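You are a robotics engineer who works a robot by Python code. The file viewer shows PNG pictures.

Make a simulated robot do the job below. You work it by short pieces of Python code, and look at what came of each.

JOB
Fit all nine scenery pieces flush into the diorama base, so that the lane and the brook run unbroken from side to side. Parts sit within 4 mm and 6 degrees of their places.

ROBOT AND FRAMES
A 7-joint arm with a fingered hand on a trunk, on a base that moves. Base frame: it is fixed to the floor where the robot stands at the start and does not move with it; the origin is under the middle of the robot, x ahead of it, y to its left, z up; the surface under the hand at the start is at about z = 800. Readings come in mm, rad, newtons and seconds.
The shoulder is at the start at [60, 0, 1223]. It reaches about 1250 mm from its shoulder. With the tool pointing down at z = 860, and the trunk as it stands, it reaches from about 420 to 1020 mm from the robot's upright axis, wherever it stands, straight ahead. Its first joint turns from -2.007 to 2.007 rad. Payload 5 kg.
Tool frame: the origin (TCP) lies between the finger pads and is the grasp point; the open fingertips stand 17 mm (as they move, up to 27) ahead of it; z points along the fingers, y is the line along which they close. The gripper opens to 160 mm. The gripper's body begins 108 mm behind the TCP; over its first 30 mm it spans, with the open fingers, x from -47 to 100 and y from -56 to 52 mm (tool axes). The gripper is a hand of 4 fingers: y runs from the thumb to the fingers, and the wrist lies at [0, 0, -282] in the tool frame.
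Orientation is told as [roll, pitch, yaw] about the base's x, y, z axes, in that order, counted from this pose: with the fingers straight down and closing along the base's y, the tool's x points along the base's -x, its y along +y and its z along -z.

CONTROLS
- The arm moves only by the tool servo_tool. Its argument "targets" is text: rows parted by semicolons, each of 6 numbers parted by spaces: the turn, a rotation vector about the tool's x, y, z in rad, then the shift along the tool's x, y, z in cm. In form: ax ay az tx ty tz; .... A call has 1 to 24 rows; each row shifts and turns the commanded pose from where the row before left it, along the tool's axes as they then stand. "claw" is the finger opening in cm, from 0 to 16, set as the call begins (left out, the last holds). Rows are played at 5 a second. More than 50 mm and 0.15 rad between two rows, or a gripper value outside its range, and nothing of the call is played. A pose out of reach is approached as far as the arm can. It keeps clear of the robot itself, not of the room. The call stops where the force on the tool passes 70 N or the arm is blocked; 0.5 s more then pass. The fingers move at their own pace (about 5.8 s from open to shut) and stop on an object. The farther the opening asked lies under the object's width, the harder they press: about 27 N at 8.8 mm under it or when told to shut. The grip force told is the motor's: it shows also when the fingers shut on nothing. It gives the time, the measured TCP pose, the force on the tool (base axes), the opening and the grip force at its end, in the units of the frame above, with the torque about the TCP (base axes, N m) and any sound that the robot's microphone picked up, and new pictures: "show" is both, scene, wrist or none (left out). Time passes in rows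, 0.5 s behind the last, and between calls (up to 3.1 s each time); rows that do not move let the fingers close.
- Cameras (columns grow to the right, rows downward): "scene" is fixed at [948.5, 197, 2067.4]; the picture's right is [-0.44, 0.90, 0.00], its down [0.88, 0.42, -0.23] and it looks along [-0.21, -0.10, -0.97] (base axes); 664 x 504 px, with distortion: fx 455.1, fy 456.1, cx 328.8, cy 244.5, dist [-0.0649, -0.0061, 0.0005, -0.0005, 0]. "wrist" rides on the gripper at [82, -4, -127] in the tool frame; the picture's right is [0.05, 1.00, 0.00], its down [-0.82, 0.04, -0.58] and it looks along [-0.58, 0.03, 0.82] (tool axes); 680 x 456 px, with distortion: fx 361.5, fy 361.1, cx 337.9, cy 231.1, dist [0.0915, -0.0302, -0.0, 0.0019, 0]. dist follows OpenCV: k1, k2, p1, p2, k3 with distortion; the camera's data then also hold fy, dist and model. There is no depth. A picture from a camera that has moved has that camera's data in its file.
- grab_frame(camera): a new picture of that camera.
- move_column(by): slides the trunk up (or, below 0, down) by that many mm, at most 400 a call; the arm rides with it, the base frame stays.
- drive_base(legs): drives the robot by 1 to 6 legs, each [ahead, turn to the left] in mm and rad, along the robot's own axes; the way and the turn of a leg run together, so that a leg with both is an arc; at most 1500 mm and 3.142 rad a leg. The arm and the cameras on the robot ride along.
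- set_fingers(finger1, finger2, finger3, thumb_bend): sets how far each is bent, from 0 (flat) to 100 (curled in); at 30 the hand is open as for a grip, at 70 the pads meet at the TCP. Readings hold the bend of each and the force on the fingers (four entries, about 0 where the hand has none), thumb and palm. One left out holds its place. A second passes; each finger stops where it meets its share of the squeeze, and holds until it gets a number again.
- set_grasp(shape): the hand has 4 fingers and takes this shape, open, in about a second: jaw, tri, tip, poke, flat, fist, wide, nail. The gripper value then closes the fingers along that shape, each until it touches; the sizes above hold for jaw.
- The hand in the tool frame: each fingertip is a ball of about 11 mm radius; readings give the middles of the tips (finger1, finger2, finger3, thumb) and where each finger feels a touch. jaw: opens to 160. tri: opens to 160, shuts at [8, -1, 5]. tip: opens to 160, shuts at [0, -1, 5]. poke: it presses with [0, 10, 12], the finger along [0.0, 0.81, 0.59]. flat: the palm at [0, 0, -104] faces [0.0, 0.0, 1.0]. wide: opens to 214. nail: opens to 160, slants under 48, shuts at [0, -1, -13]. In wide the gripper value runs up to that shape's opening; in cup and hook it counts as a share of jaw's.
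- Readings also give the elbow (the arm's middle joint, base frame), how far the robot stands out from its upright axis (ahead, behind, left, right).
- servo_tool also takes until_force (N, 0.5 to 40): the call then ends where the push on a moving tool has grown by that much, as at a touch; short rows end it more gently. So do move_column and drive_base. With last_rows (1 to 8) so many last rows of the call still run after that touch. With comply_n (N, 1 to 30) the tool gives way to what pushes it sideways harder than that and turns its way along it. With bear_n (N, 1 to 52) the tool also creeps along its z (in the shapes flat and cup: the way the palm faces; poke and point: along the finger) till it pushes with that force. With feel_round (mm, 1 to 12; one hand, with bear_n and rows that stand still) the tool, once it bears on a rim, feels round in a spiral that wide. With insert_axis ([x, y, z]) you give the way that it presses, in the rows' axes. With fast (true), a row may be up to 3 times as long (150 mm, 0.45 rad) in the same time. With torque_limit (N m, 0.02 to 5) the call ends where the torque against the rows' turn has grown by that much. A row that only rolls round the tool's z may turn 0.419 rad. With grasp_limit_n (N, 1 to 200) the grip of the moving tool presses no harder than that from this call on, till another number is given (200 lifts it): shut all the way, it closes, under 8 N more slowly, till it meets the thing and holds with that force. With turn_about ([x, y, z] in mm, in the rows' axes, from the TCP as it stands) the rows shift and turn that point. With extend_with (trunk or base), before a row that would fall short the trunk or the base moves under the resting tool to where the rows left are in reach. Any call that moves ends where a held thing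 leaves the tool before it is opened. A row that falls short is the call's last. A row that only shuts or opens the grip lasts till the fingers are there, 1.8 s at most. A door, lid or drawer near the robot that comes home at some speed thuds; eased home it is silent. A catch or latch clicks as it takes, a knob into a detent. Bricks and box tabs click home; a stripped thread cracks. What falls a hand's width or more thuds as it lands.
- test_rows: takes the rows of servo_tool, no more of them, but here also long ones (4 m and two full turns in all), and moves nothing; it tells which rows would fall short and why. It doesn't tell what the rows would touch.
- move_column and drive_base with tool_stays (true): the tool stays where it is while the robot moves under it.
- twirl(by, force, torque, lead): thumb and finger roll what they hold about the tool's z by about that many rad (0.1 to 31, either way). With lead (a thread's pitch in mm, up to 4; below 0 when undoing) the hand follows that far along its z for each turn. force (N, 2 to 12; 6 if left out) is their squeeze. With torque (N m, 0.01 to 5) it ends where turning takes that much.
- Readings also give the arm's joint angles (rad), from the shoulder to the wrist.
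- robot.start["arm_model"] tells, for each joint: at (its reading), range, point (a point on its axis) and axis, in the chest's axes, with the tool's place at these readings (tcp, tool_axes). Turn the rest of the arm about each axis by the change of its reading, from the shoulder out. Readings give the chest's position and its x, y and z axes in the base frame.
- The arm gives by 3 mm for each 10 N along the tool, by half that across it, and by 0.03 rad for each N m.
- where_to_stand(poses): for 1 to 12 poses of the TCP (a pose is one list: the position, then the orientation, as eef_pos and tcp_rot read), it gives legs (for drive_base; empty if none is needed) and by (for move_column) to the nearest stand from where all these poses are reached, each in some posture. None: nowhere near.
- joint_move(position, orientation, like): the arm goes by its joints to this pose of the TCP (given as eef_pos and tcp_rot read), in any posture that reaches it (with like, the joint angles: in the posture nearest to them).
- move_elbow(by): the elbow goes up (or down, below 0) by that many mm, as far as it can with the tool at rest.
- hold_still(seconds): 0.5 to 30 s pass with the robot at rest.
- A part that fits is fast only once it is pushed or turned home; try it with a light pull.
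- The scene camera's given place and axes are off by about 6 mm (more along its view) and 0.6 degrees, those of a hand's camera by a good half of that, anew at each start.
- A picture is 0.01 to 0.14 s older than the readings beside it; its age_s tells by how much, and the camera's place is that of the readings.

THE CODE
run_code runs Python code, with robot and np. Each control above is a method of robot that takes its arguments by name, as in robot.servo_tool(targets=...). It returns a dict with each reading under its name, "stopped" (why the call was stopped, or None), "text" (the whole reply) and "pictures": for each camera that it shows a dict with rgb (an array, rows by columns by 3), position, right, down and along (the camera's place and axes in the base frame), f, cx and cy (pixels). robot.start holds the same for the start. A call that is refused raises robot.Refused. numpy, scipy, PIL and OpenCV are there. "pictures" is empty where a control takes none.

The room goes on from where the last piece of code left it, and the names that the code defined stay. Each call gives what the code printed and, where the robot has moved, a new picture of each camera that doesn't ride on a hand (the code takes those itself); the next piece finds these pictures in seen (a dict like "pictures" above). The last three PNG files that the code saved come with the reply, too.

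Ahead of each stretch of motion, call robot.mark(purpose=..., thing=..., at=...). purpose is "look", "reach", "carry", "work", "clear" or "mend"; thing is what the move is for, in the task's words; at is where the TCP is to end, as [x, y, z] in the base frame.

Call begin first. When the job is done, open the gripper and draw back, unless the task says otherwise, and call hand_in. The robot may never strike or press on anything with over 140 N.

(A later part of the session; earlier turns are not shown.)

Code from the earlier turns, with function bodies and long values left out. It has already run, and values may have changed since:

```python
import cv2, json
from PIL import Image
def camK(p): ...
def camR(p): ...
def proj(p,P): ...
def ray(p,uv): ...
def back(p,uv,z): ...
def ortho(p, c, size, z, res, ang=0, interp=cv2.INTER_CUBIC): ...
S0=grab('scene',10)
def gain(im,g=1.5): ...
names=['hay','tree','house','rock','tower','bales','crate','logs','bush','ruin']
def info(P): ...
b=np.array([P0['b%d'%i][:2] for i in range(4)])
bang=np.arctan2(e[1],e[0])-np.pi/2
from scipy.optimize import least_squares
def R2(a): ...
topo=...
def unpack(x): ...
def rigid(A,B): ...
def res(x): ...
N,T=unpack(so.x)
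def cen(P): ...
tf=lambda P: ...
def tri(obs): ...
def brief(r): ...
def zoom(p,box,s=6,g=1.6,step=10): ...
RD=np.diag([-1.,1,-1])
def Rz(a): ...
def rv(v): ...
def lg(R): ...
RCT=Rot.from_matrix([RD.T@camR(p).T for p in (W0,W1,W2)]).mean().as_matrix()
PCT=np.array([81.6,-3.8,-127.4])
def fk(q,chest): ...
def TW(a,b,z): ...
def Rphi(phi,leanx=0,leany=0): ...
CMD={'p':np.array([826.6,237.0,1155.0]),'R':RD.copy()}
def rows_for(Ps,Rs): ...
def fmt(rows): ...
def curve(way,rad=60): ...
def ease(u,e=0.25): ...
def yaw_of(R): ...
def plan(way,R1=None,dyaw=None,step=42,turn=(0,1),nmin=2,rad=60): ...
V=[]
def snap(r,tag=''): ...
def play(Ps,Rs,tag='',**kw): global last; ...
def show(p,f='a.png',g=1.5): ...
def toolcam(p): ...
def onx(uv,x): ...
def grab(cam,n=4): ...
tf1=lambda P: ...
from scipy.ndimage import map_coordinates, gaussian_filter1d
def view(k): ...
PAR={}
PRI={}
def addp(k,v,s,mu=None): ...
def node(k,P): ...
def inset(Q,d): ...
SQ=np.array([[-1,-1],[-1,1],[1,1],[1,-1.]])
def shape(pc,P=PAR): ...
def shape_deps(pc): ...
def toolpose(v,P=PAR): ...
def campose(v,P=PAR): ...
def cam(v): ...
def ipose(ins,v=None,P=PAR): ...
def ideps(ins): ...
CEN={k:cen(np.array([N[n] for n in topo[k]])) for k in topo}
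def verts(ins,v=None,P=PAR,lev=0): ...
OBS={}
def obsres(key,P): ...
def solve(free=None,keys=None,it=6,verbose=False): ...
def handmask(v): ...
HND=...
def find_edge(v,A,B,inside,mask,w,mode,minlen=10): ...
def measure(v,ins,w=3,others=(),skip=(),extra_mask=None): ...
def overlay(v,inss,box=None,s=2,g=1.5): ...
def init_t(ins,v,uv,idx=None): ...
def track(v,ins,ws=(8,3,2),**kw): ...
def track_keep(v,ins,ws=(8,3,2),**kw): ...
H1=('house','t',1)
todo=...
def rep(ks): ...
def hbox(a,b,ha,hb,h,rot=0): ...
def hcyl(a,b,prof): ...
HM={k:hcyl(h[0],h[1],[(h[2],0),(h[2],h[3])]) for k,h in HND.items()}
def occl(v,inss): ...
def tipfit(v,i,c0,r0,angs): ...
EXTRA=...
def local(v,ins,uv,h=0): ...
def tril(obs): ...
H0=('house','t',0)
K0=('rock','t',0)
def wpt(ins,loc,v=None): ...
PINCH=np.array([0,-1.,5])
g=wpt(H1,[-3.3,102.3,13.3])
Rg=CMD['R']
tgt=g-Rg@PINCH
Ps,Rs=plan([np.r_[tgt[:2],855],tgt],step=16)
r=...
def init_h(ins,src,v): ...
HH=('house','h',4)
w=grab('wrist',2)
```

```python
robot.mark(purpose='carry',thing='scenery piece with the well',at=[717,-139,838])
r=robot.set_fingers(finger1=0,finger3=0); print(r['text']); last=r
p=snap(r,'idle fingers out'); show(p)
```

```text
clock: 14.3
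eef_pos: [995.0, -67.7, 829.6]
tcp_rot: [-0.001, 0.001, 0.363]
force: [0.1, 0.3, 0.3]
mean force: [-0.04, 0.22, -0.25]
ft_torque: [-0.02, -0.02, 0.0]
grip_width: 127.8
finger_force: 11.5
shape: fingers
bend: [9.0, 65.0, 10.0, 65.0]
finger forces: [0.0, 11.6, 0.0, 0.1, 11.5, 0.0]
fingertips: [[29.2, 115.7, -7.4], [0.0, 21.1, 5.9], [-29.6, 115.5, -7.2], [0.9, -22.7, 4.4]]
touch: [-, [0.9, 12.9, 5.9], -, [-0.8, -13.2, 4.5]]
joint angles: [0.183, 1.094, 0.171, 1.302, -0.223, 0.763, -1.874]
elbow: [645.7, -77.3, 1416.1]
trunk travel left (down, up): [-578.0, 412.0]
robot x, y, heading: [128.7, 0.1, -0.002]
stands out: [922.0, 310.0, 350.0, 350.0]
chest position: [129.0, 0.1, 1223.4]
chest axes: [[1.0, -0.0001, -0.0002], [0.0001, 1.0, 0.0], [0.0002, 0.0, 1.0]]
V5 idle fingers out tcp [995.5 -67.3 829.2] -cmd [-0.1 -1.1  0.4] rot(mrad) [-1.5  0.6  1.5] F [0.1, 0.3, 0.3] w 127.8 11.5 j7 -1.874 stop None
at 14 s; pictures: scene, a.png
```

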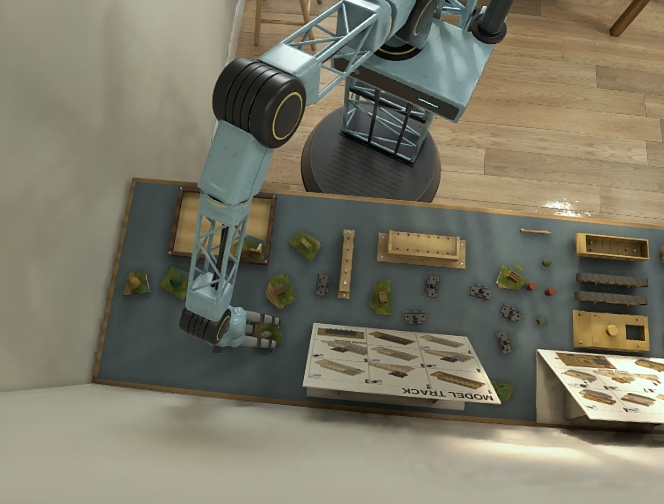

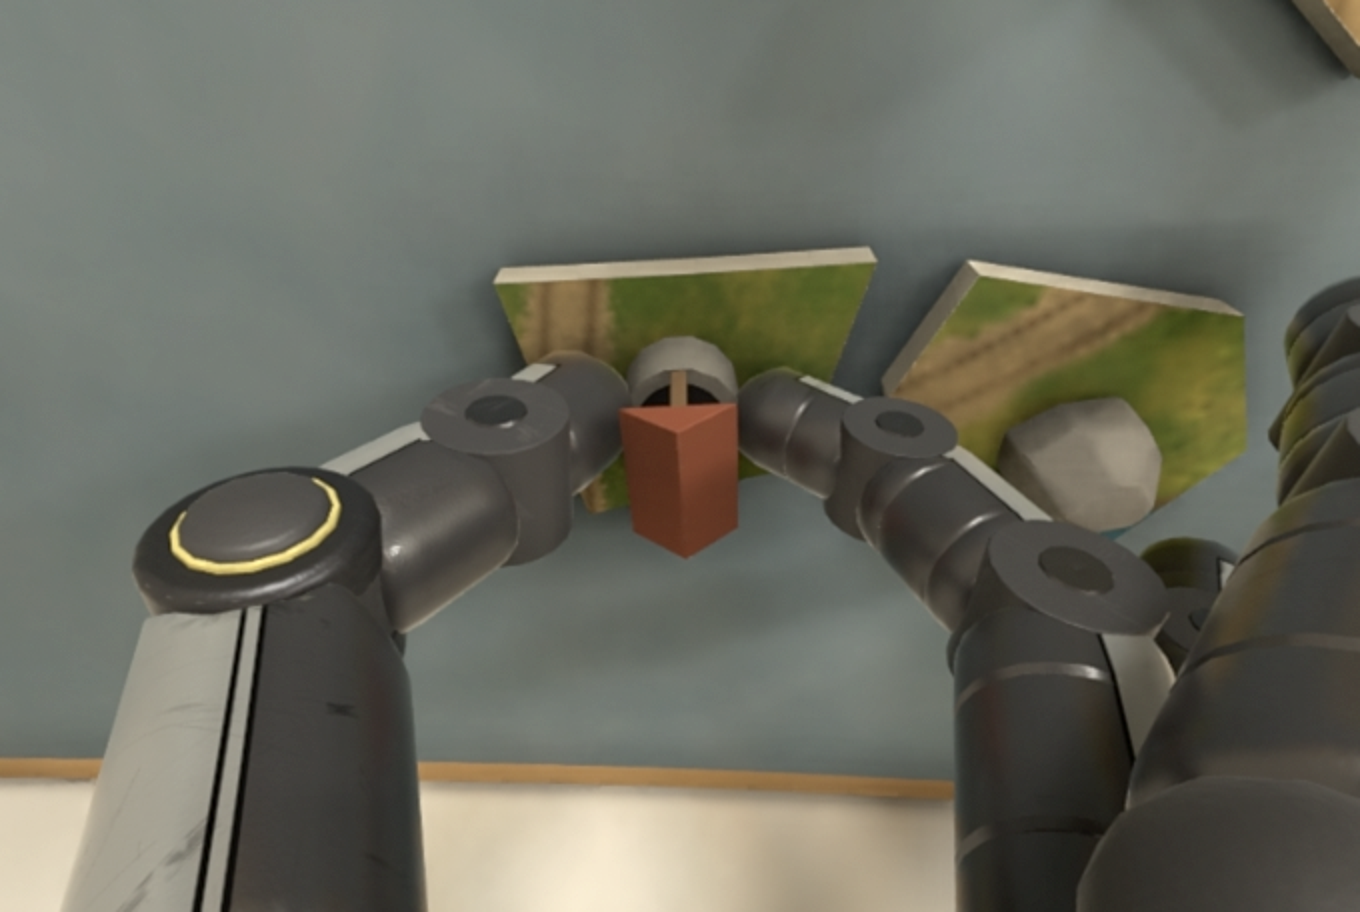

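```python
K1=('rock','t',1); init_t(K1,5,[(489,138.5),(622,157),(623,224),(446,198)],[0,1,2,5]); track(5,K1,(3,2))
# scene camera correction from the pieces measured by the hand camera
def scene_fit(extra=[]):
    Xs=[];U=[]
    for k in ('house','rock','tower','bales','crate')+tuple(extra):
        S=np.array([N[n] for n in topo[k]]); U.append(proj(S0,np.c_[S@R2(T[k][2]).T+T[k][:2],np.full(len(S),810)]))
        t,R=ipose((k,'t',0)); Xs.append(np.c_[np.array([node(n,PAR) for n in topo[k]]),np.zeros(len(S))]@R.T+t)
    Xs=np.concatenate(Xs);U=np.concatenate(U)
    def mk(x):
        q=dict(S0); q['position']=S0['position']+x[:3]; q['right'],q['down'],q['along']=camR(S0)@rv(x[3:]).T; return q
    so=least_squares(lambda x:np.r_[(proj(mk(x),Xs)-U).ravel()/.4,x[:3]/[6,6,10],x[3:]/.01],np.zeros(6)); print(so.x.round(4),np.std(so.fun)); return mk(so.x)
SC=scene_fit()
def s2w(P,z=810): return back(SC,proj(S0,np.c_[np.atleast_2d(P)[:,:2],np.full(len(np.atleast_2d(P)),810)]),z)
for k in ('hay','tree','logs','bush'):
    S=np.array([N[n] for n in topo[k]]); addp((k,'t',0),rigid(S,s2w(S@R2(T[k][2]).T+T[k][:2])[:,:2]),np.array([100,100,1]))
X,e=tri([(SC,(265.7,261.3)),(cam('W0'),(84.3,123))]); print('screw',X,e)
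for nm,a,b_ in [('pin',(345,282.7),(259,118)),('pin',(345.7,271),(245,88))]:
    X,e=tri([(SC,a),(cam('W0'),b_)]); print(nm,tf1(X),X[2],e)
bb=s2w(b,822)[:,:2]; print(info(bb)); addp('base',rigid(SQ*[96,136],bb),np.array([20,20,.1])); print(PAR['base'])
addp('zb',[817],5); addp('zr',[821],5); addp('fin',[90.7,130.7],3); addp('fw',[12],3)
def place_pose(ins,off=(0,0,0),dz=0,level=1.0):
    x=PAR[ins]; Q=RD@rv([x[3]*level,x[4]*level,0])@Rz(x[5]); b_=PAR['base']
    Rp=Rz(b_[2]+np.radians(off[2])); c=np.r_[b_[:2]+R2(b_[2])@(CEN[ins[0]]+off[:2]),PAR['zb'][0]+dz]
    Rt=Rp@Q.T; return c-Rt@x[:3],Rt
pp,Rp=place_pose(HH,dz=110,level=0); print(pp)
Ps,Rs=plan([CMD['p']+[0,0,125],pp+[0,0,10],pp],Rp,turn=(.2,1))
r=play(Ps,Rs,'well over base'); print(r['text'])
FI=('fin','f',0);FO=('fout','f',0);RU=('ruin','f',0)
Image.fromarray(overlay(len(V)-1,[FI,FO,RU,HH])).save('a.png')
```

```text
[-2.6582e+00 -3.7150e-01 -9.9217e+00 -4.0000e-03  7.3000e-03  7.7000e-03] 0.8690092790675221
screw [794.143019   -73.6900769  826.51877282] [array([-0., -0.]), array([0.1, 0. ])]
pin [ 761.2 -127.5] 869.0591268781114 [array([-0.1, -0.1]), array([0.4, 0.2])]
pin [ 728.7 -128.9] 865.2498327574527 [array([-0.3, -0.3]), array([1.1, 0.5])]
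(array([273.2, 191. , 273.7, 192.6]), array([90., 90., 90., 90.]), 52458)
[ 7.54090455e+02 -2.35920284e+02  3.69621458e-01]
[ 713.35582068 -141.12665678  945.7477937 ]
V6 well over base tcp [ 713.3 -142.5  947. ] -cmd [-0.1 -1.4  1.3] rot(mrad) [-2.3  1.8  3.4] F [0.0, -0.8, 0.5] w 129.9 11.7 j7 -0.747 stop None
clock: 18.4
eef_pos: [713.4, -143.2, 947.3]
tcp_rot: [-0.002, 0.0, -1.315]
force: [0.0, -0.8, 0.5]
ft_torque: [0.01, -0.02, 0.02]
grip_width: 129.9
finger_force: 11.7
shape: fingers
bend: [7.0, 65.0, 8.0, 65.0]
finger forces: [0.0, 11.6, 0.0, 0.0, 11.4, 0.0]
fingertips: [[30.1, 119.3, -10.6], [0.0, 21.1, 5.9], [-30.3, 118.2, -10.1], [-0.7, -22.3, 4.0]]
touch: [-, [0.5, 13.2, 6.6], -, [-1.2, -13.5, 4.2]]
joint angles: [0.084, 0.569, -0.215, 2.128, 0.253, 0.469, -0.747]
elbow: [491.2, -35.9, 1620.3]
joints allow a turn about the tool's z of: [4.538, -3.491]
trunk travel left (down, up): [-578.0, 412.0]
robot x, y, heading: [128.7, 0.1, -0.002]
stands out: [721.0, 310.0, 350.0, 350.0]
chest position: [128.4, 0.1, 1222.6]
chest axes: [[1.0, -0.0001, -0.0001], [0.0001, 1.0, 0.0], [0.0001, 0.0, 1.0]]
at 18 s; pictures: scene, a.png
```

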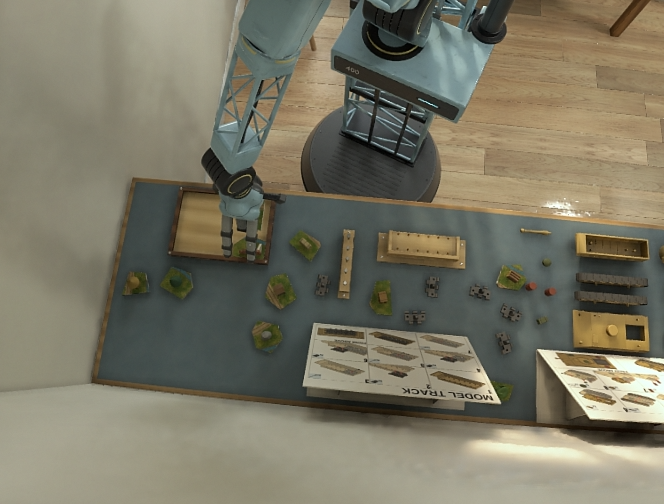

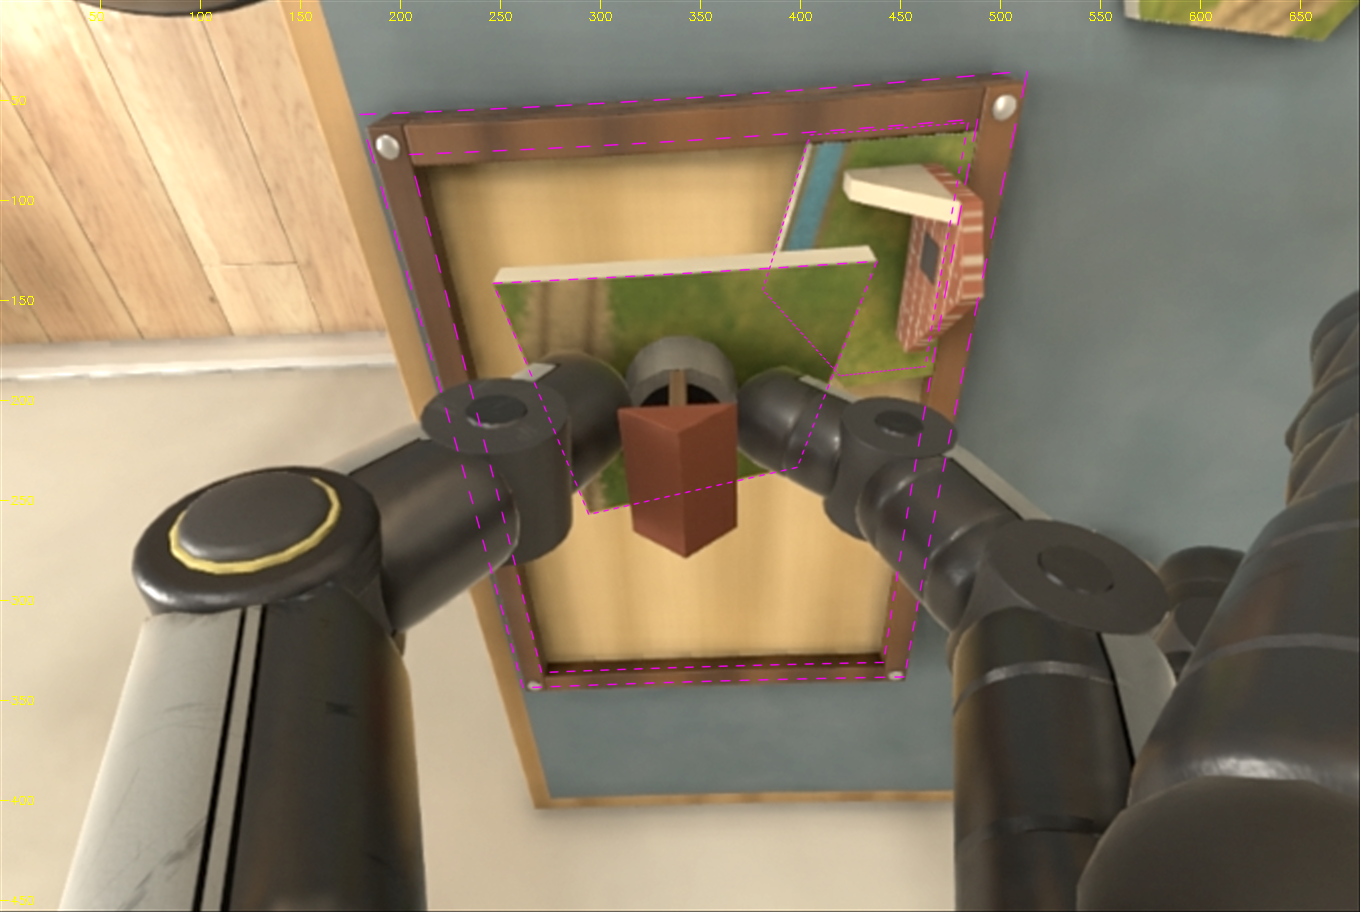

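```python
p=V[6]
a=np.hstack([zoom(p,(175,45,255,115),8,2.0),zoom(p,(435,25,515,95),8,2.0)]); b2=np.hstack([zoom(p,(240,300,320,355),8,2.2),zoom(p,(400,300,480,355),8,2.2)])
Image.fromarray(np.vstack([a,b2])).save('a.png')
Image.fromarray(zoom(p,(370,50,520,205),7,1.6)).save('b.png')
```

```text
at 18 s; pictures: a.png, b.png
```

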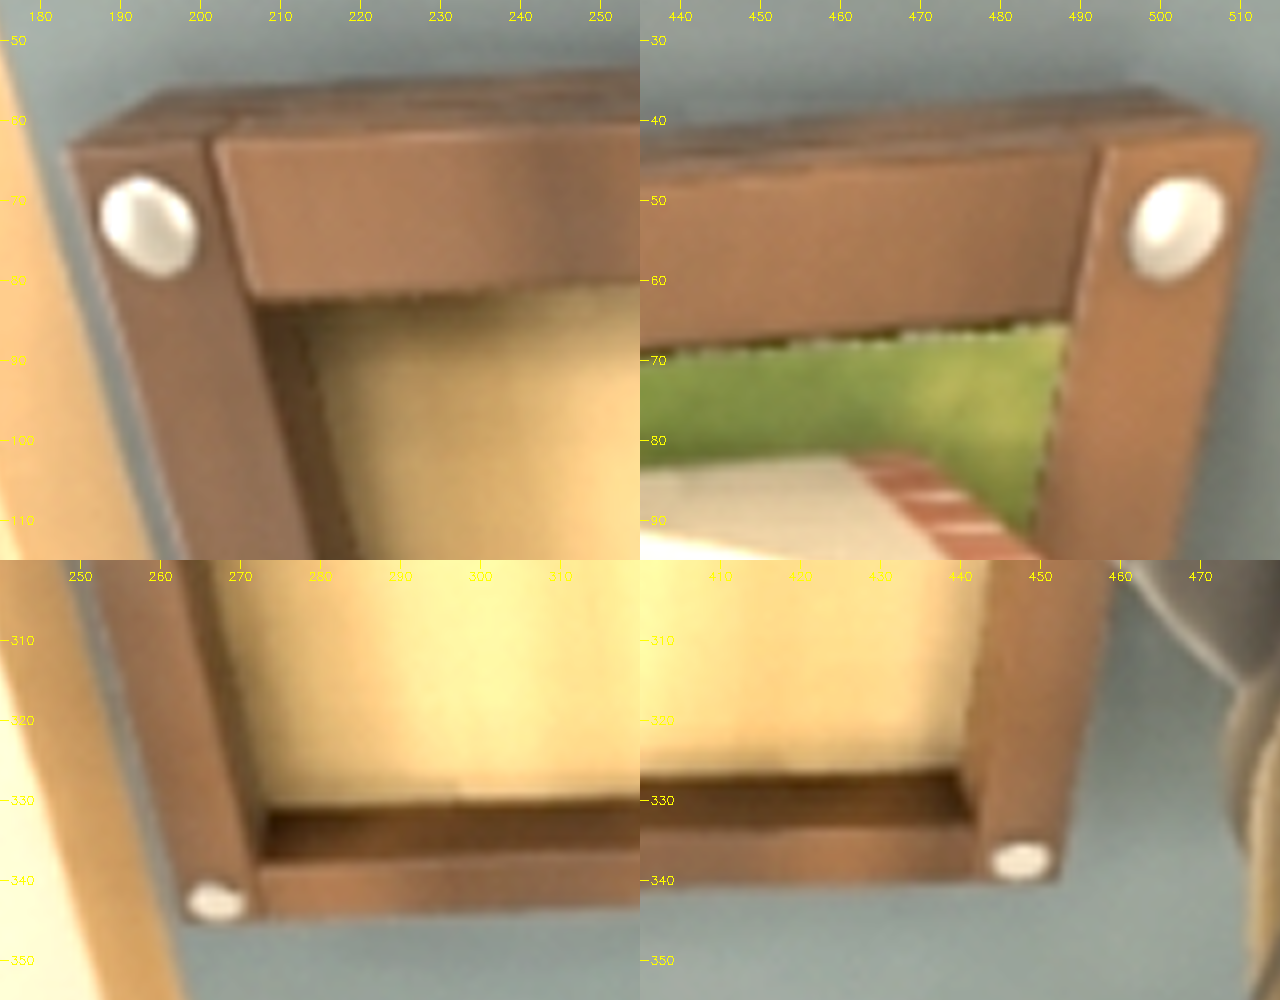

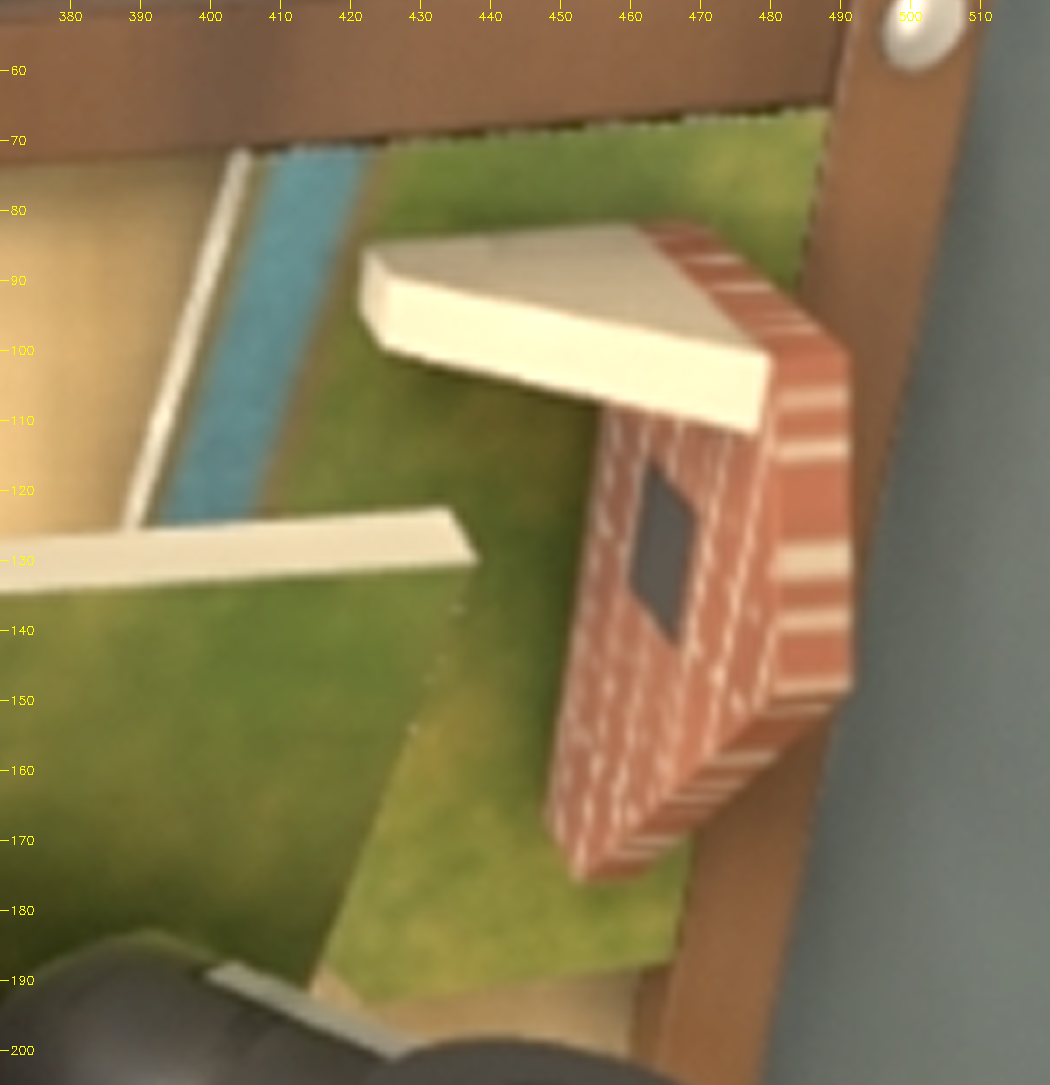

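```python
np.set_printoptions(suppress=True,linewidth=170)
addp('zf',[810],5); addp('scr',[97,137,.7],np.array([3,3,.5]))
def ptobs(v,fn,uv,s,deps):
    if ('v',v) not in PAR: addp(('v',v),np.zeros(6),np.array([.4]*3+[.0012]*3))
    p=view(v); q=cv2.undistortPointsIter(np.array(uv,float).reshape(-1,1,2),camK(p),p['dist'],None,None,(3,50,1e-10)).reshape(-1,2)
    def f(P):
        c,R=campose(v,P); X=(np.atleast_2d(fn(P))-c)@R; i=P['intr']; return ((X[:,:2]/X[:,2:]-(q-i[1:])/(1+i[0]))*361/s).ravel()
    EXTRA.append((f,['mount','intr',('v',v)]+deps)); return f
def bpts(P,h,z,idx=slice(None)): b_=P['base']; return np.c_[(SQ*h)@R2(b_[2]).T+b_[:2],np.full(4,z)][idx]
fs=[ptobs(6,lambda P:bpts(P,P['fin'],P['zr'][0]),[(272,338.5),(206.8,83),(489,64),(442.3,333)],.5,['base','fin','zr']),
ptobs(6,lambda P:bpts(P,P['fin'],P['zf'][0],[0,3]),[(273.5,331.3),(439.5,326.2)],.5,['base','fin','zf']),
ptobs(6,lambda P:bpts(P,P['fin']+P['fw'],P['zr'][0]),[(263,345.5),(183.5,63.5),(513,41),(452.5,340)],.6,['base','fin','zr','fw']),
ptobs(6,lambda P:bpts(P,P['fin']+P['fw'],P['zt'][0]-P['th'][0],[1,2]),[(195,56.3),(499,36)],.7,['base','fin','zt','fw']),
ptobs(6,lambda P:bpts(P,P['scr'][:2],P['zr'][0]+P['scr'][2]),[(267,342.8),(193.5,73.2),(502,53.4),(447.6,337.7)],.3,['base','scr','zr']),
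ptobs('W0',lambda P:bpts(P,P['scr'][:2],P['zr'][0]+P['scr'][2],[2]),[(84.3,123)],.4,['base','scr','zr']),
ptobs(3,lambda P:verts(H1,3,P,1)[:2],[(246.8,130.5),(431,125.2)],.4,[H1,'zt','th']+shape_deps('house'))]
sd=solve(it=6)
def polymask(v,ins,dil=4):
    m=np.zeros((456,680),np.uint8); uv=proj(cam(v),np.r_[verts(ins,v),verts(ins,v,lev=1)]); uv=uv[uv[:,0]>-999]
    if len(uv)>2: cv2.fillConvexPoly(m,cv2.convexHull(uv.astype(np.int32)),1)
    return cv2.dilate(m,np.ones((2*dil+1,)*2,np.uint8))
def measure_frame(v,w=1.5,others=(),extra_mask=None,skip=()):
    if ('v',v) not in PAR: addp(('v',v),np.zeros(6),np.array([.4]*3+[.0012]*3))
    m=occl(v,list(others)+[RU]); m=m if extra_mask is None else m|extra_mask; c=cam(v)
    for ins in (FI,FO):
        X=verts(ins,v); out=[]
        for e in range(4):
            if (ins[0],e) in skip: continue
            A,B=X[e],X[(e+1)%4]; d=(B-A)/np.linalg.norm(B-A); nin=np.cross(d,[0,0,1.])*(1 if ins==FO else -1)
            sil=((A+B)/2-c['position'])@nin<0
            f=find_edge(v,A,B,nin,m,w,None if sil else (-.8,-.5,-.3),20)
            if f is not None: out.append((e,0,f[0],f[1]*(1.2 if sil else 3)))
        OBS[(v,ins)]=out
H6=('house','h',6); addp(H6,PAR[HH],PRI[HH][1]); track(6,H6,(2,2))
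pm=polymask(6,H6)
measure_frame(6,1.5,[H6],pm); measure(6,RU,2.5,[H6],extra_mask=pm,skip=(1,2)); measure('W0',RU,2,skip=(1,2))
sd=solve(it=6); rep(['mount','intr','zt','th','ins','half','base','zb','zr','zf','fin','fw','scr',('v',6),H6])
for f in fs: print(f(PAR).round(1))
for k in OBS:
    if k[0]==6: print(k,[o[0] for o in OBS[k]],obsres(k,PAR).round(1))
print('ruin top',tril([(6,RU,(480,149)),('W0',RU,(13.5,128))]),tril([(6,RU,(479.5,100.5)),('W0',RU,(37.5,121.5))]),tril([(6,RU,(424,89)),('W0',RU,(38,92.5))]))
print(local(6,RU,[(448,166),(456,108),(461,82),(469,81.5),(422,85.5)]).round(1))
for h in (40,45,50,55): print(h,local(6,RU,[(480,149),(491.5,148),(479.5,100.5)],h).round(1).tolist())
Image.fromarray(overlay(6,[FI,FO,RU,H6],(170,20,530,360),3)).save('a.png')
```

```text
mount [-0.4296 -1.3432  0.0807  0.0023 -0.0011 -0.0085] +- [0.4815 0.3083 0.5879 0.0012 0.0016 0.0016]
intr [-0.0009 -0.0005  0.0003] +- [0.0016 0.0013 0.0017]
zt [809.9874] +- [0.5901]
th [8.8545] +- [0.3317]
ins [0.553] +- [0.2202]
half [ 89.904  129.4685] +- [0.8573 0.717 ]
base [ 755.2799 -237.0911    0.3714] +- [0.5276 0.8554 0.002 ]
zb [820.9571] +- [2.0166]
zr [823.6362] +- [0.9474]
zf [814.3403] +- [1.0802]
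fin [ 89.7704 129.6455] +- [0.313  0.4953]
fw [11.508] +- [0.1349]
scr [ 96.032  135.662    0.8924] +- [0.3384 0.5086 0.2613]
('v', 6) [-0.1344  0.1303 -0.0433 -0.0005 -0.      0.0002] +- [0.3577 0.3815 0.3921 0.0011 0.0011 0.0012]
('house', 'h', 6) [-0.25    0.836  19.3252 -0.0011  0.003   1.6899] +- [0.6393 0.5046 0.5361 0.0152 0.0112 0.0054]
[-0.1 -0.5  0.2 -0.9 -0.2  1.5 -0.4  0.6]
[-0.4 -0.3  1.  -0.1]
[ 0.1  0.1 -0.3  0.1 -0.2  1.5 -0.6  0.4]
[-0.3  0.4  0.9  0.5]
[-0.3  0.   1.4 -0.3  0.3 -0.3  0.8 -0.2]
[-0.5  0.8]
[ 0.7  0.3 -0.7  0.4]
(6, ('house', 'h', 6)) [0, 1, 3] [ 0.  -0.  -0.1  0.1  0.   0. ]
(6, ('fin', 'f', 0)) [0, 1, 2, 3] [-1.1 -2.2 -0.2  2.8 -1.   0.5  0.4  0.4]
(6, ('fout', 'f', 0)) [0, 1, 2, 3] [ 0.7  1.  -0.5 -0.3 -0.3 -0.4 -0.   0.2]
(6, ('ruin', 'f', 0)) [0, 3] [ 0.1 -0.3  0.1 -0.2]
ruin top [73.6 98.1 54.9] [ 74.2 120.7  44.4] [ 49.5 121.2  15.4]
[[ 74.5  60.9  -0. ]
 [ 74.3 103.7   0. ]
 [ 75.1 120.1   0. ]
 [ 80.1 120.    0. ]
 [ 50.2 119.8   0. ]]
40 [[80.5, 90.7, 40.0], [87.2, 90.8, 40.0], [74.9, 119.7, 40.0]]
45 [[78.6, 92.9, 45.0], [85.1, 93.0, 45.0], [73.2, 121.3, 45.0]]
50 [[76.7, 95.1, 50.0], [83.1, 95.2, 50.0], [71.4, 122.8, 50.0]]
55 [[74.8, 97.3, 55.0], [81.0, 97.5, 55.0], [69.6, 124.3, 55.0]]
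at 18 s; pictures: a.png
```

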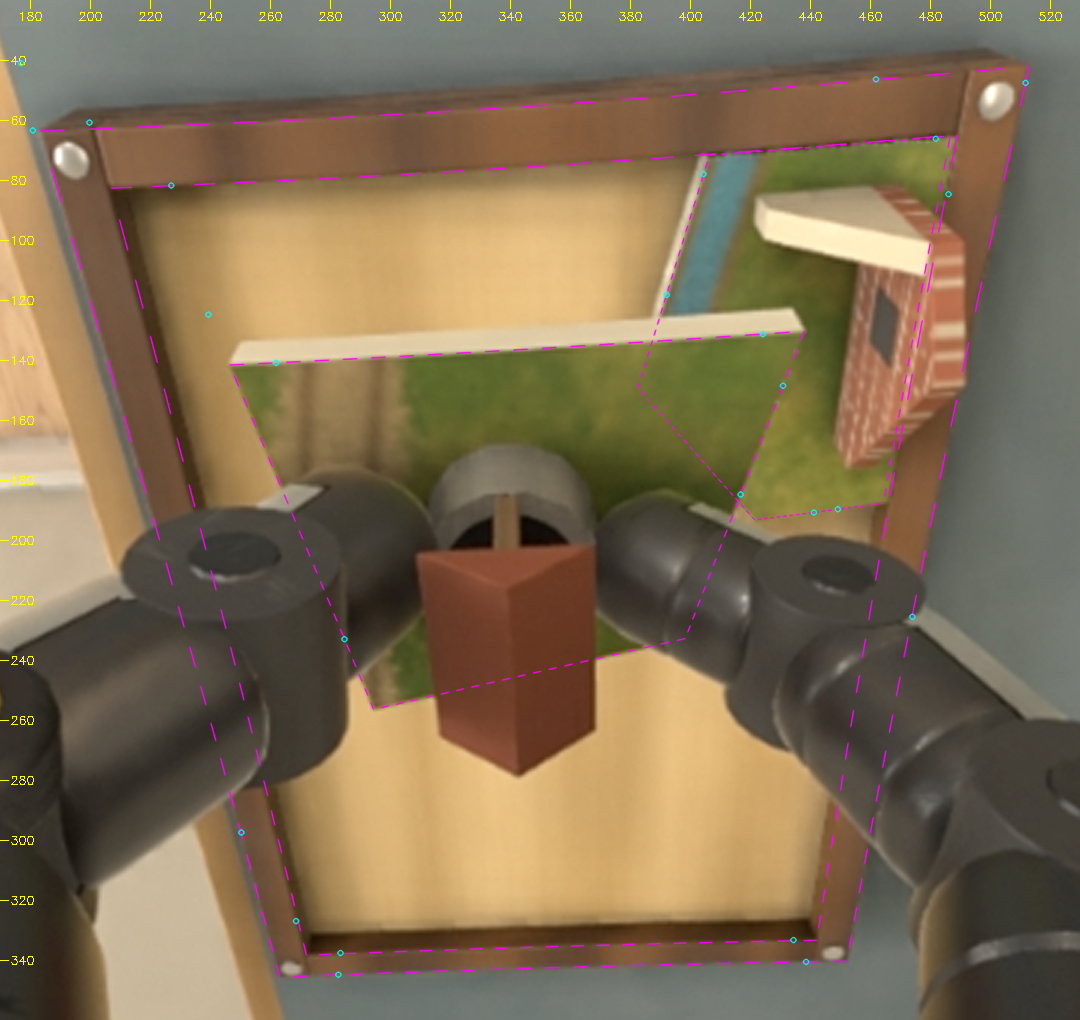

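```python
p=V[6]; print([onx(uv,30).tolist() for uv in [(660,160),(643,220),(625,280),(590,345),(545,430)]])
EXTRA.append((lambda P:np.r_[(P['zb']-P['zf']-P['th'])/.1,(P['zb']-P['zr'])/.7,(P['half']-[90,130])/.4,(P['fin']-P['half'])/.5],['zb','zf','th','zr','half','fin']))
sd=solve(it=4); rep(['zb','zr','zf','ins','half','fin','base'])
pp,Rp=place_pose(H6,(-2.2,-1.3,0),dz=15)
Ps,Rs=plan([pp+[0,0,40]],Rp,step=25); n=len(Ps)
Ps=np.r_[[CMD['p']+(pp-CMD['p'])*[min(1,2*t),min(1,2*t),t] for t in ease(np.arange(1,9)/8)]]; Rs=(Rs+[Rp]*8)[:8]
off=np.array([0,-1.1,.5]); CMD['p']=CMD['p']+off
r=play(Ps,Rs,'well hover'); print(r['finger forces'],r['fingertips'])
Image.fromarray(overlay(len(V)-1,[FI,FO,RU,H6])).save('a.png')
```

```text
[[30.0, 113.0, -2.4], [30.0, 79.9, -43.4], [30.0, 59.7, -67.9], [30.0, 42.5, -85.4], [30.0, 27.7, -100.4]]
zb [822.9841] +- [0.9509]
zr [823.4118] +- [0.8478]
zf [814.1298] +- [0.9358]
ins [0.5394] +- [0.0978]
half [ 90.0231 129.721 ] +- [0.2955 0.2944]
fin [ 89.8456 129.7182] +- [0.2444 0.3673]
base [ 755.3004 -237.2295    0.3716] +- [0.5088 0.7048 0.0019]
V7 well hover tcp [ 712.8 -143.5  856.7] -cmd [ 0.4  0.8 -0.7] rot(mrad) [3.2 4.3 5.3] F [-0.2, -0.2, 0.0] w 129.9 11.7 j7 -0.785 stop None
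[0.0, 11.6, 0.0, 0.0, 11.4, 0.0] [[30.1, 119.3, -10.6], [0.0, 21.1, 5.9], [-30.3, 118.2, -10.1], [-0.7, -22.3, 4.0]]
at 20 s; pictures: scene, a.png
```

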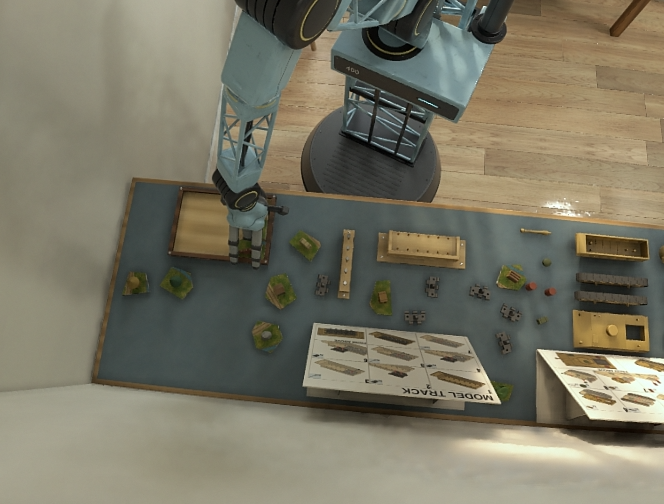

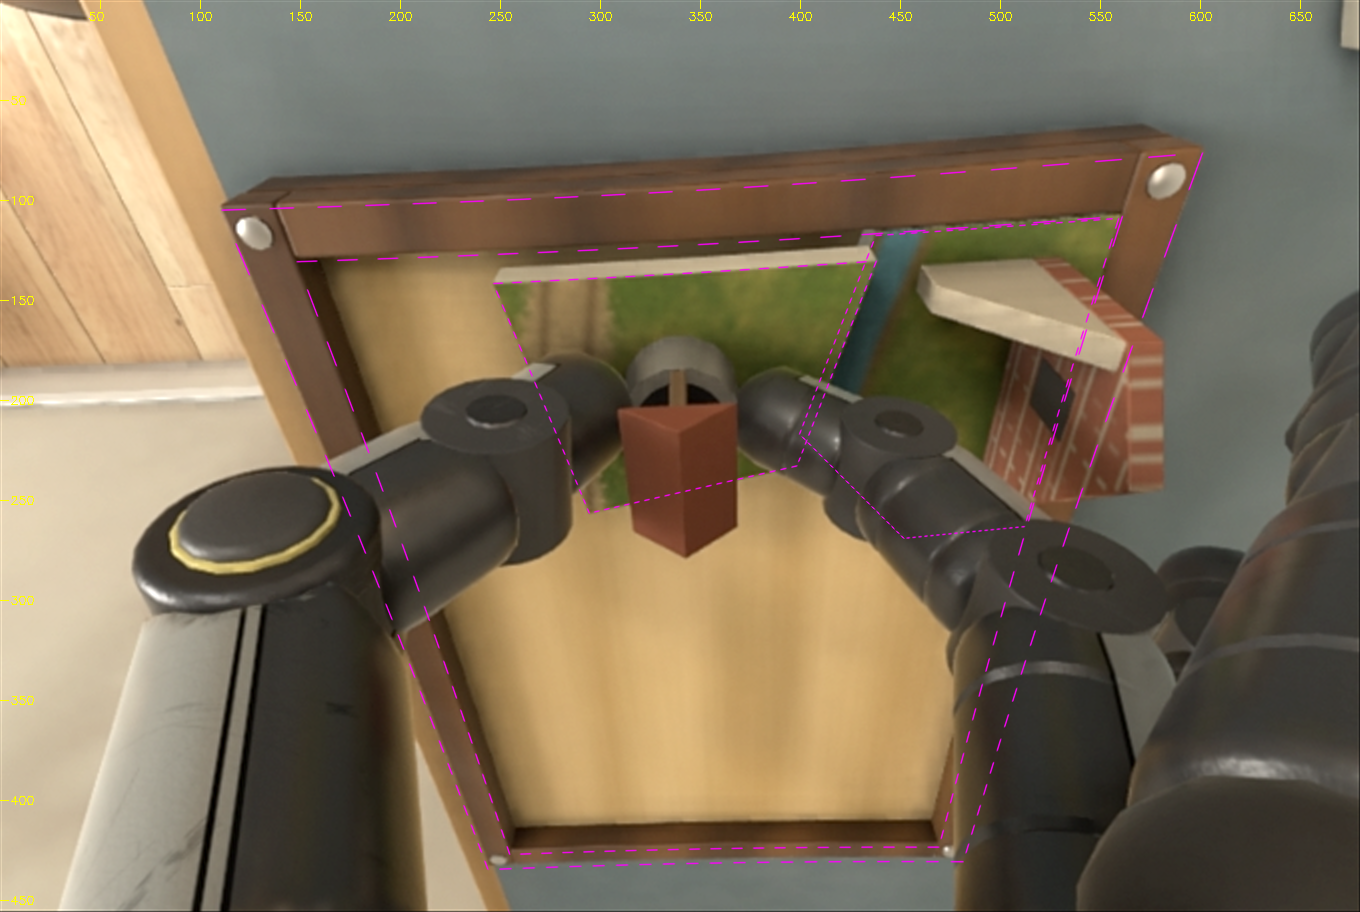

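```python
HM['ruin']=np.array([[73,59,0],[83,59,0],[83,122,0],[48,123,0],[48,112,0],[48,123,17],[48,112,17],[73,122,47],[83,122,47],[73,96,57],[83,96,57],[73,59,15],[83,59,15]],float)
SCR={}
def screws(v,m):
    if v in SCR: return
    c=cam(v); X=bpts(PAR,PAR['scr'][:2],PAR['zr'][0]+PAR['scr'][2]); idx=[];U=[]
    for i in range(4):
        uv=proj(c,X[i]+5*np.c_[SQ,np.zeros(4)])
        if (uv<2).any() or (uv>[677,453]).any() or m[uv[:,1].astype(int),uv[:,0].astype(int)].any(): continue
        im=ortho(c,X[i],(16,16),X[i,2],.1,PAR['base'][2]).astype(float)[...,2]
        yy,xx=np.mgrid[:160,:160]; cx=cy=80.
        for _ in range(5):
            d=np.hypot(xx-cx,yy-cy); bg=np.median(im[(d>43)&(d<52)]); fg=np.percentile(im[d<25],15)
            w=np.clip((im-bg)/(fg-bg+1e-6)*2-.5,0,1)*(d<47); cx=(w*xx).sum()/w.sum(); cy=(w*yy).sum()/w.sum()
        if fg-bg<15 or not 2800<w.sum()<5200: continue
        idx.append(i); U.append(proj(c,X[i]+np.r_[R2(PAR['base'][2])@[(cy-80)*.1,(cx-80)*.1],0]))
    if idx: SCR[v]=(idx,ptobs(v,lambda P:bpts(P,P['scr'][:2],P['zr'][0]+P['scr'][2],idx),U,.35,['base','scr','zr']))
def rel(ins,v=None):
    t,R=ipose(ins,v); b_=PAR['base']; c=t+R@np.r_[CEN[ins[0]],0]; Q=Rz(-b_[2])@R
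    return np.r_[R2(-b_[2])@(c[:2]-b_[:2])-CEN[ins[0]],c[2]-PAR['zb'][0],np.degrees(lg(Q))]
def resid(v):
    for k in OBS:
        if k[0]==v and OBS[k]: print('  ',k[1],[o[0] for o in OBS[k]],obsres(k,PAR).round(1))
    if v in SCR: print('   screws',SCR[v][0],SCR[v][1](PAR).round(1))
v=7; measure(v,H6,2); pm=polymask(v,H6); screws(v,occl(v,[H6,RU])|pm); solve([('v',v)],[],it=3)
measure_frame(v,2,[H6],pm); measure(v,RU,2.5,[H6],extra_mask=pm,skip=(1,2))
sd=solve(it=6); rep(['mount','intr','zt','th','ins','half','base','zb','zr','zf','fin','fw','scr',('v',v),H6]); resid(v); print(rel(H6,v).round(2))
Image.fromarray(overlay(v,[FI,FO,RU,H6],(230,60,610,270),4)).save('a.png')
```

```text
mount [-0.3233 -1.2541  0.3026  0.002  -0.0031 -0.0079] +- [0.4599 0.2923 0.5704 0.001  0.0014 0.0015]
intr [-0.0017 -0.0002  0.0012] +- [0.0016 0.0011 0.0017]
zt [810.0255] +- [0.5625]
th [8.8274] +- [0.3068]
ins [0.5635] +- [0.0975]
half [ 90.0483 129.7011] +- [0.2946 0.2936]
base [ 755.1059 -236.9272    0.3706] +- [0.4334 0.6394 0.0017]
zb [822.8621] +- [0.8783]
zr [823.2611] +- [0.7601]
zf [814.0353] +- [0.8608]
fin [ 89.8914 129.7052] +- [0.2354 0.3567]
fw [11.5175] +- [0.11]
scr [ 96.0919 135.7162   0.9684] +- [0.264  0.3759 0.2315]
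('v', 7) [ 0.1734 -0.2789  0.2557 -0.0024 -0.0002  0.0001] +- [0.2792 0.2824 0.293  0.0009 0.001  0.0009]
('house', 'h', 6) [-0.3178  1.2567 19.1666 -0.0054  0.0069  1.688 ] +- [0.4365 0.3201 0.5127 0.0117 0.0086 0.0043]
   ('house', 'h', 6) [0, 1, 3] [ 0.2  0.  -0.7 -0.8  0.1 -0.2]
   ('fin', 'f', 0) [0, 1, 2, 3] [-0.6 -2.  -1.   2.3 -1.   0.5  0.3  0.9]
   ('fout', 'f', 0) [0, 1, 2, 3] [ 1.4  0.2 -0.3 -1.   0.  -0.8  0.2  0.2]
   screws [1, 2] [ 0.5 -0.8  0.7  0.7]
[-1.47 -1.11 14.92  0.38  0.42  0.26]
at 20 s; pictures: a.png
```

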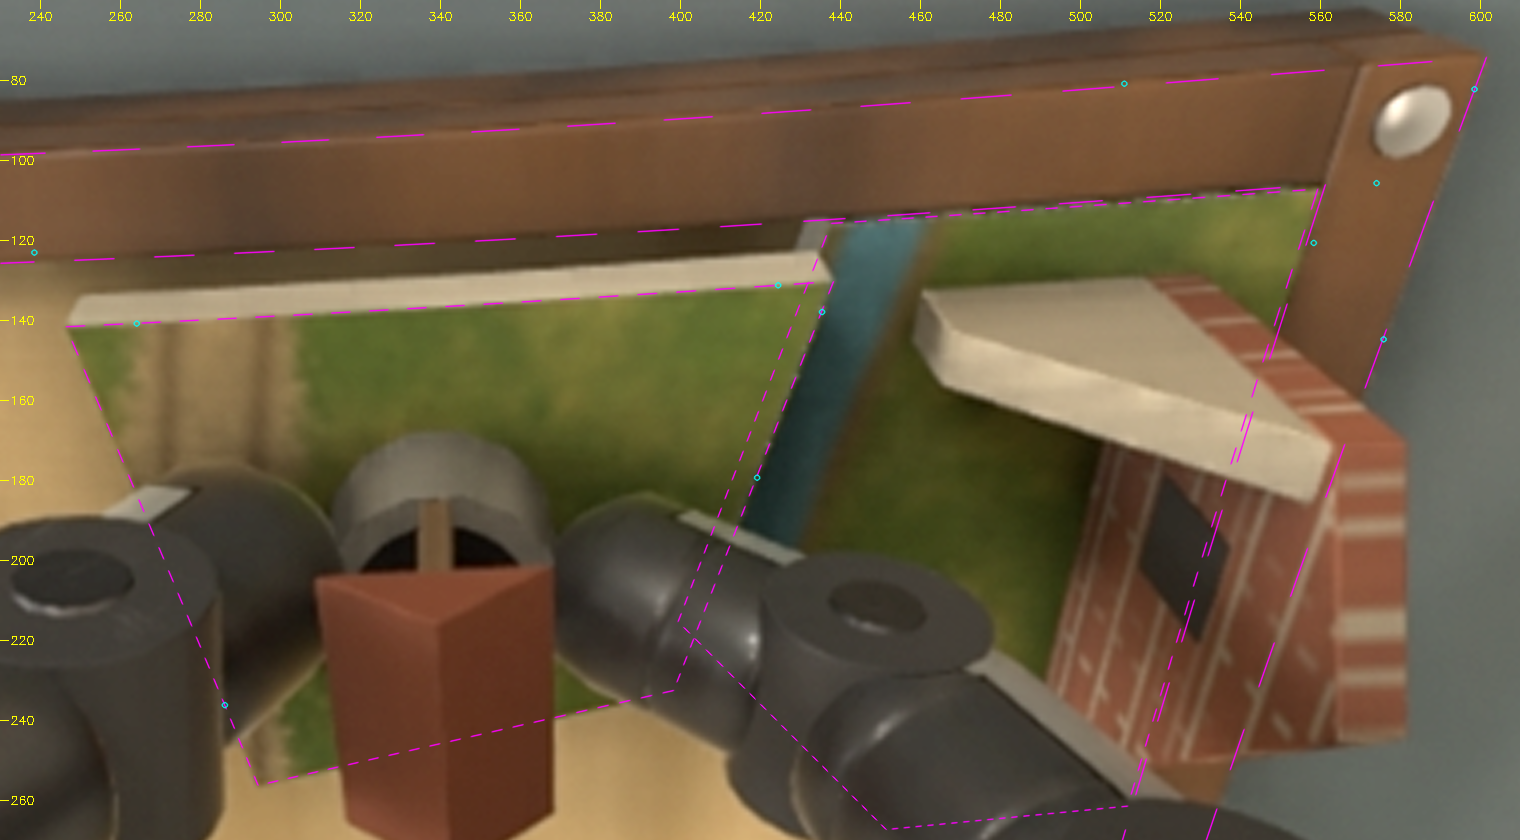

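```python
def cmd_for(v,p_,R_):
    t,R=toolpose(v); cp,cR=view(v)['cmd']; return cp+(p_-t), R_@R.T@cR
def lower(ins,v,steps,tag,level=.5,**kw):
    PR=[cmd_for(v,*place_pose(ins,s[:3],s[3],level)) for s in steps]
    return play([a for a,b in PR],[b for a,b in PR],tag,**kw)
def look_base(v,held=None,placed=(),w=2,newheld=None):
    oth=list(placed)+([held] if held else [])
    if ('v',v) not in PAR: addp(('v',v),np.zeros(6),np.array([.4]*3+[.0012]*3))
    pm=polymask(v,held) if held else np.zeros((456,680),np.uint8)
    screws(v,occl(v,oth+[RU])|pm); solve([('v',v)],[],it=3) if v in SCR else None
    measure_frame(v,w,oth,pm); measure(v,RU,w,oth,extra_mask=pm,skip=(1,2))
    solve([('v',v)],[k for k in OBS if k[0]==v],it=4)
r=lower(H6,7,[(-1.5,-1.1,0,10),(-1.5,-1.1,0,6),(-.8,-.6,0,3),(.3,.1,0,1.3),(.7,.4,0,0),(.7,.4,0,-1.2)],'well down',until_force=3); print(r['text'])
v=len(V)-1; H8=('house','h',v); addp(H8,PAR[H6],PRI[HH][1]); track(v,H8,(2,2)); look_base(v,H8); resid(v); print(rel(H8,v).round(2))
Image.fromarray(zoom(V[v],(230,60,610,270),4)).save('a.png')
```

```text
V8 well down tcp [ 714.6 -141.8  842.8] -cmd [0.8 0.3 1.5] rot(mrad) [-0.5 -0.3  0.7] F [0.2, 0.4, 0.8] w 129.8 11.9 j7 -0.784 stop None
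clock: 22.0
eef_pos: [714.8, -143.1, 842.7]
tcp_rot: [0.006, -0.007, -1.326]
force: [0.2, 0.4, 0.8]
ft_torque: [-0.04, 0.02, -0.01]
grip_width: 129.8
finger_force: 11.9
shape: fingers
bend: [7.0, 65.0, 8.0, 65.0]
finger forces: [0.0, 11.9, 0.0, 0.1, 11.6, 0.1]
fingertips: [[30.1, 119.3, -10.6], [0.0, 21.1, 5.9], [-30.3, 118.2, -10.1], [-0.7, -22.3, 4.0]]
touch: [-, [1.2, 12.8, 5.8], -, [-1.3, -13.0, 3.6]]
joint angles: [0.161, 0.761, -0.12, 2.112, 0.3, 0.274, -0.784]
elbow: [559.4, -65.6, 1555.3]
joints allow a turn about the tool's z of: [4.538, -3.491]
trunk travel left (down, up): [-578.0, 412.0]
robot x, y, heading: [128.7, 0.1, -0.002]
stands out: [722.0, 310.0, 350.0, 350.0]
chest position: [128.4, 0.2, 1222.7]
chest axes: [[1.0, -0.0001, -0.0001], [0.0001, 1.0, -0.0001], [0.0001, 0.0001, 1.0]]
   ('house', 'h', 8) [0, 1, 3] [ 0.   0.  -0.   0.1  0.1  0. ]
   ('fin', 'f', 0) [0, 1, 3] [-0.6 -2.1 -0.7  2.3  0.4  0.7]
   ('fout', 'f', 0) [0, 1, 2, 3] [ 1.1  0.4 -0.4 -1.2 -0.8 -0.3  0.5 -0.3]
   screws [0, 1, 2] [-0.2  0.   0.4 -1.3  0.6  0.8]
[-0.03 -0.57  0.11 -0.01 -0.05 -0.1 ]
at 22 s; pictures: scene, a.png
```

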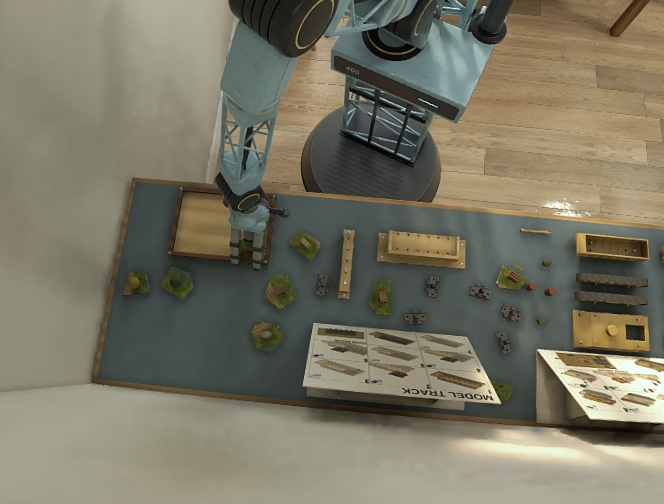

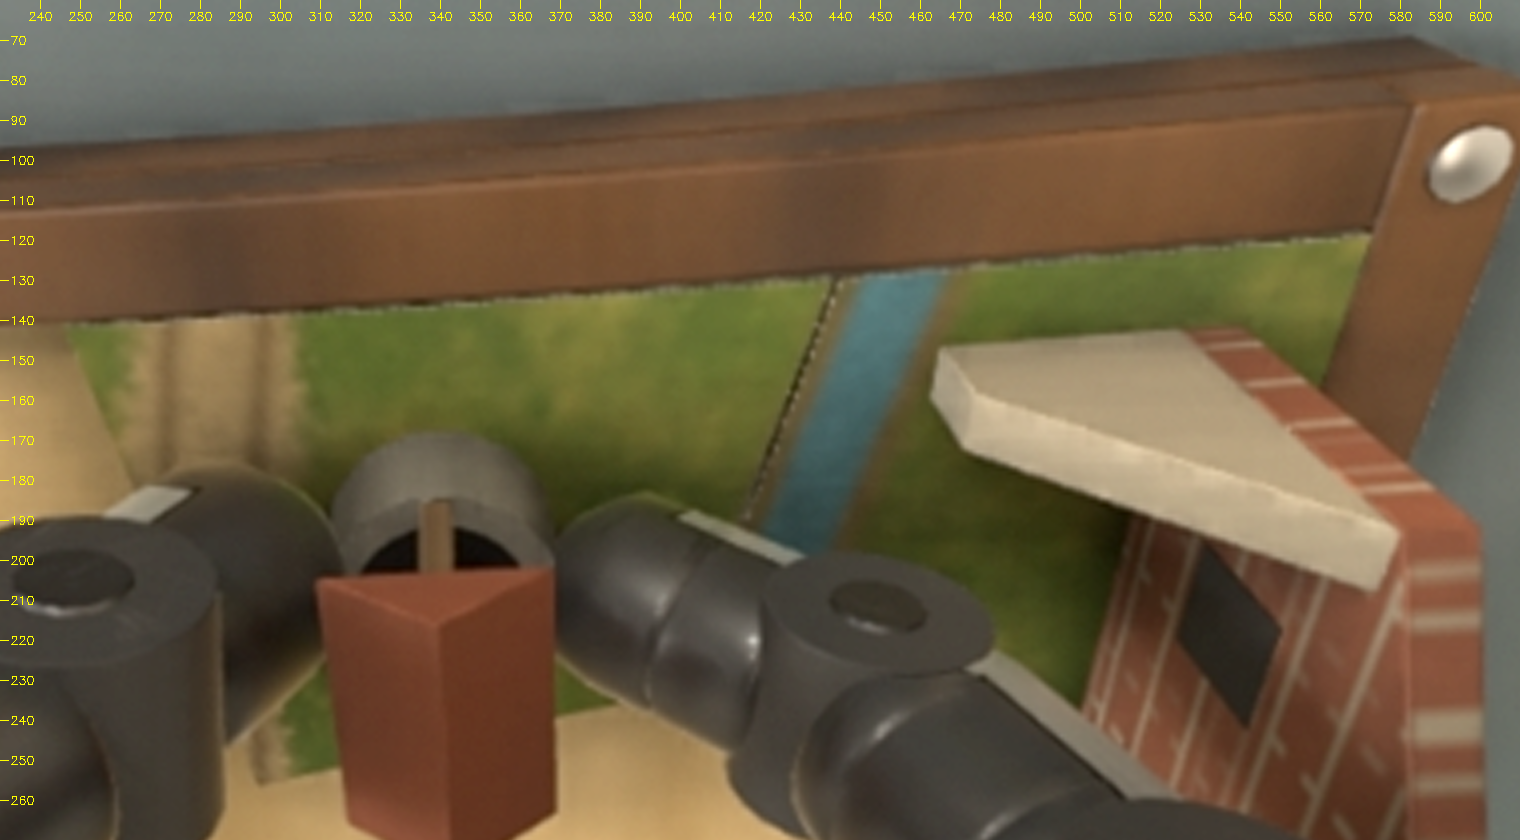

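```python
def hpos(k,i=0): return wpt((k,'t',i),np.r_[CEN[k],0])
for k in names[:-1]: CEN[k]=cen(shape(k)) if k!='house' else CEN[k]
for k in names[:-1]:
    i=1 if k in('rock','house') else 0
    print(k,tf1(hpos(k,i)),'turn',round((np.degrees(PAR['base'][2]-PAR[(k,'t',i)][2])+180)%360-180,1))
def phi_of(ins,loc): return loc+np.degrees(PAR[ins][2]-bang)
def set_b(k,held,v):
    x=rel(held,v); a=np.radians(x[5]); ins=(k,'b',0); addp(ins,np.r_[CEN[k]+x[:2]-R2(a)@CEN[k],a],np.array([5,5,.04])); return ins
PLACED=[set_b('house',H8,8)]
robot.mark(purpose='clear',thing='scenery piece with the well',at=(CMD['p']+[0,0,75]).round().tolist())
r=robot.set_fingers(finger2=61,thumb_bend=61); last=r; p=snap(r,'released'); print(r['fingertips'],r['finger forces'],r['bend'])
Image.fromarray(zoom(p,(230,60,610,270),4)).save('a.png')
```

```text
hay [ 812.4 -707.2] turn -101.5
tree [ 797.3 -590.5] turn 24.2
house [ 907.8 -415. ] turn -94.6
rock [ 917.  -324.9] turn -33.3
tower [ 792.5 -302.8] turn 60.1
bales [ 655.  -248.1] turn -142.8
crate [784.1 -21.8] turn 82.9
logs [691.5 337.8] turn -148.3
bush [1002.2  297.9] turn -172.1
(picture still changing)
V9 released tcp [ 714.2 -141.8  843.2] -cmd [0.4 0.2 2. ] rot(mrad) [-0.6  1.5  0.5] F [-0.4, 0.2, 4.3] w 148.1 2.0 j7 -0.782 stop None
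[[29.7, 127.1, -18.0], [0.1, 28.8, 5.3], [-29.6, 125.6, -16.2], [0.1, -29.7, 4.5]] [0.1, 0.1, 0.1, 0.1, 4.1, 0.0] [0.0, 61.0, 0.0, 62.0]
at 23 s; pictures: scene, a.png
```

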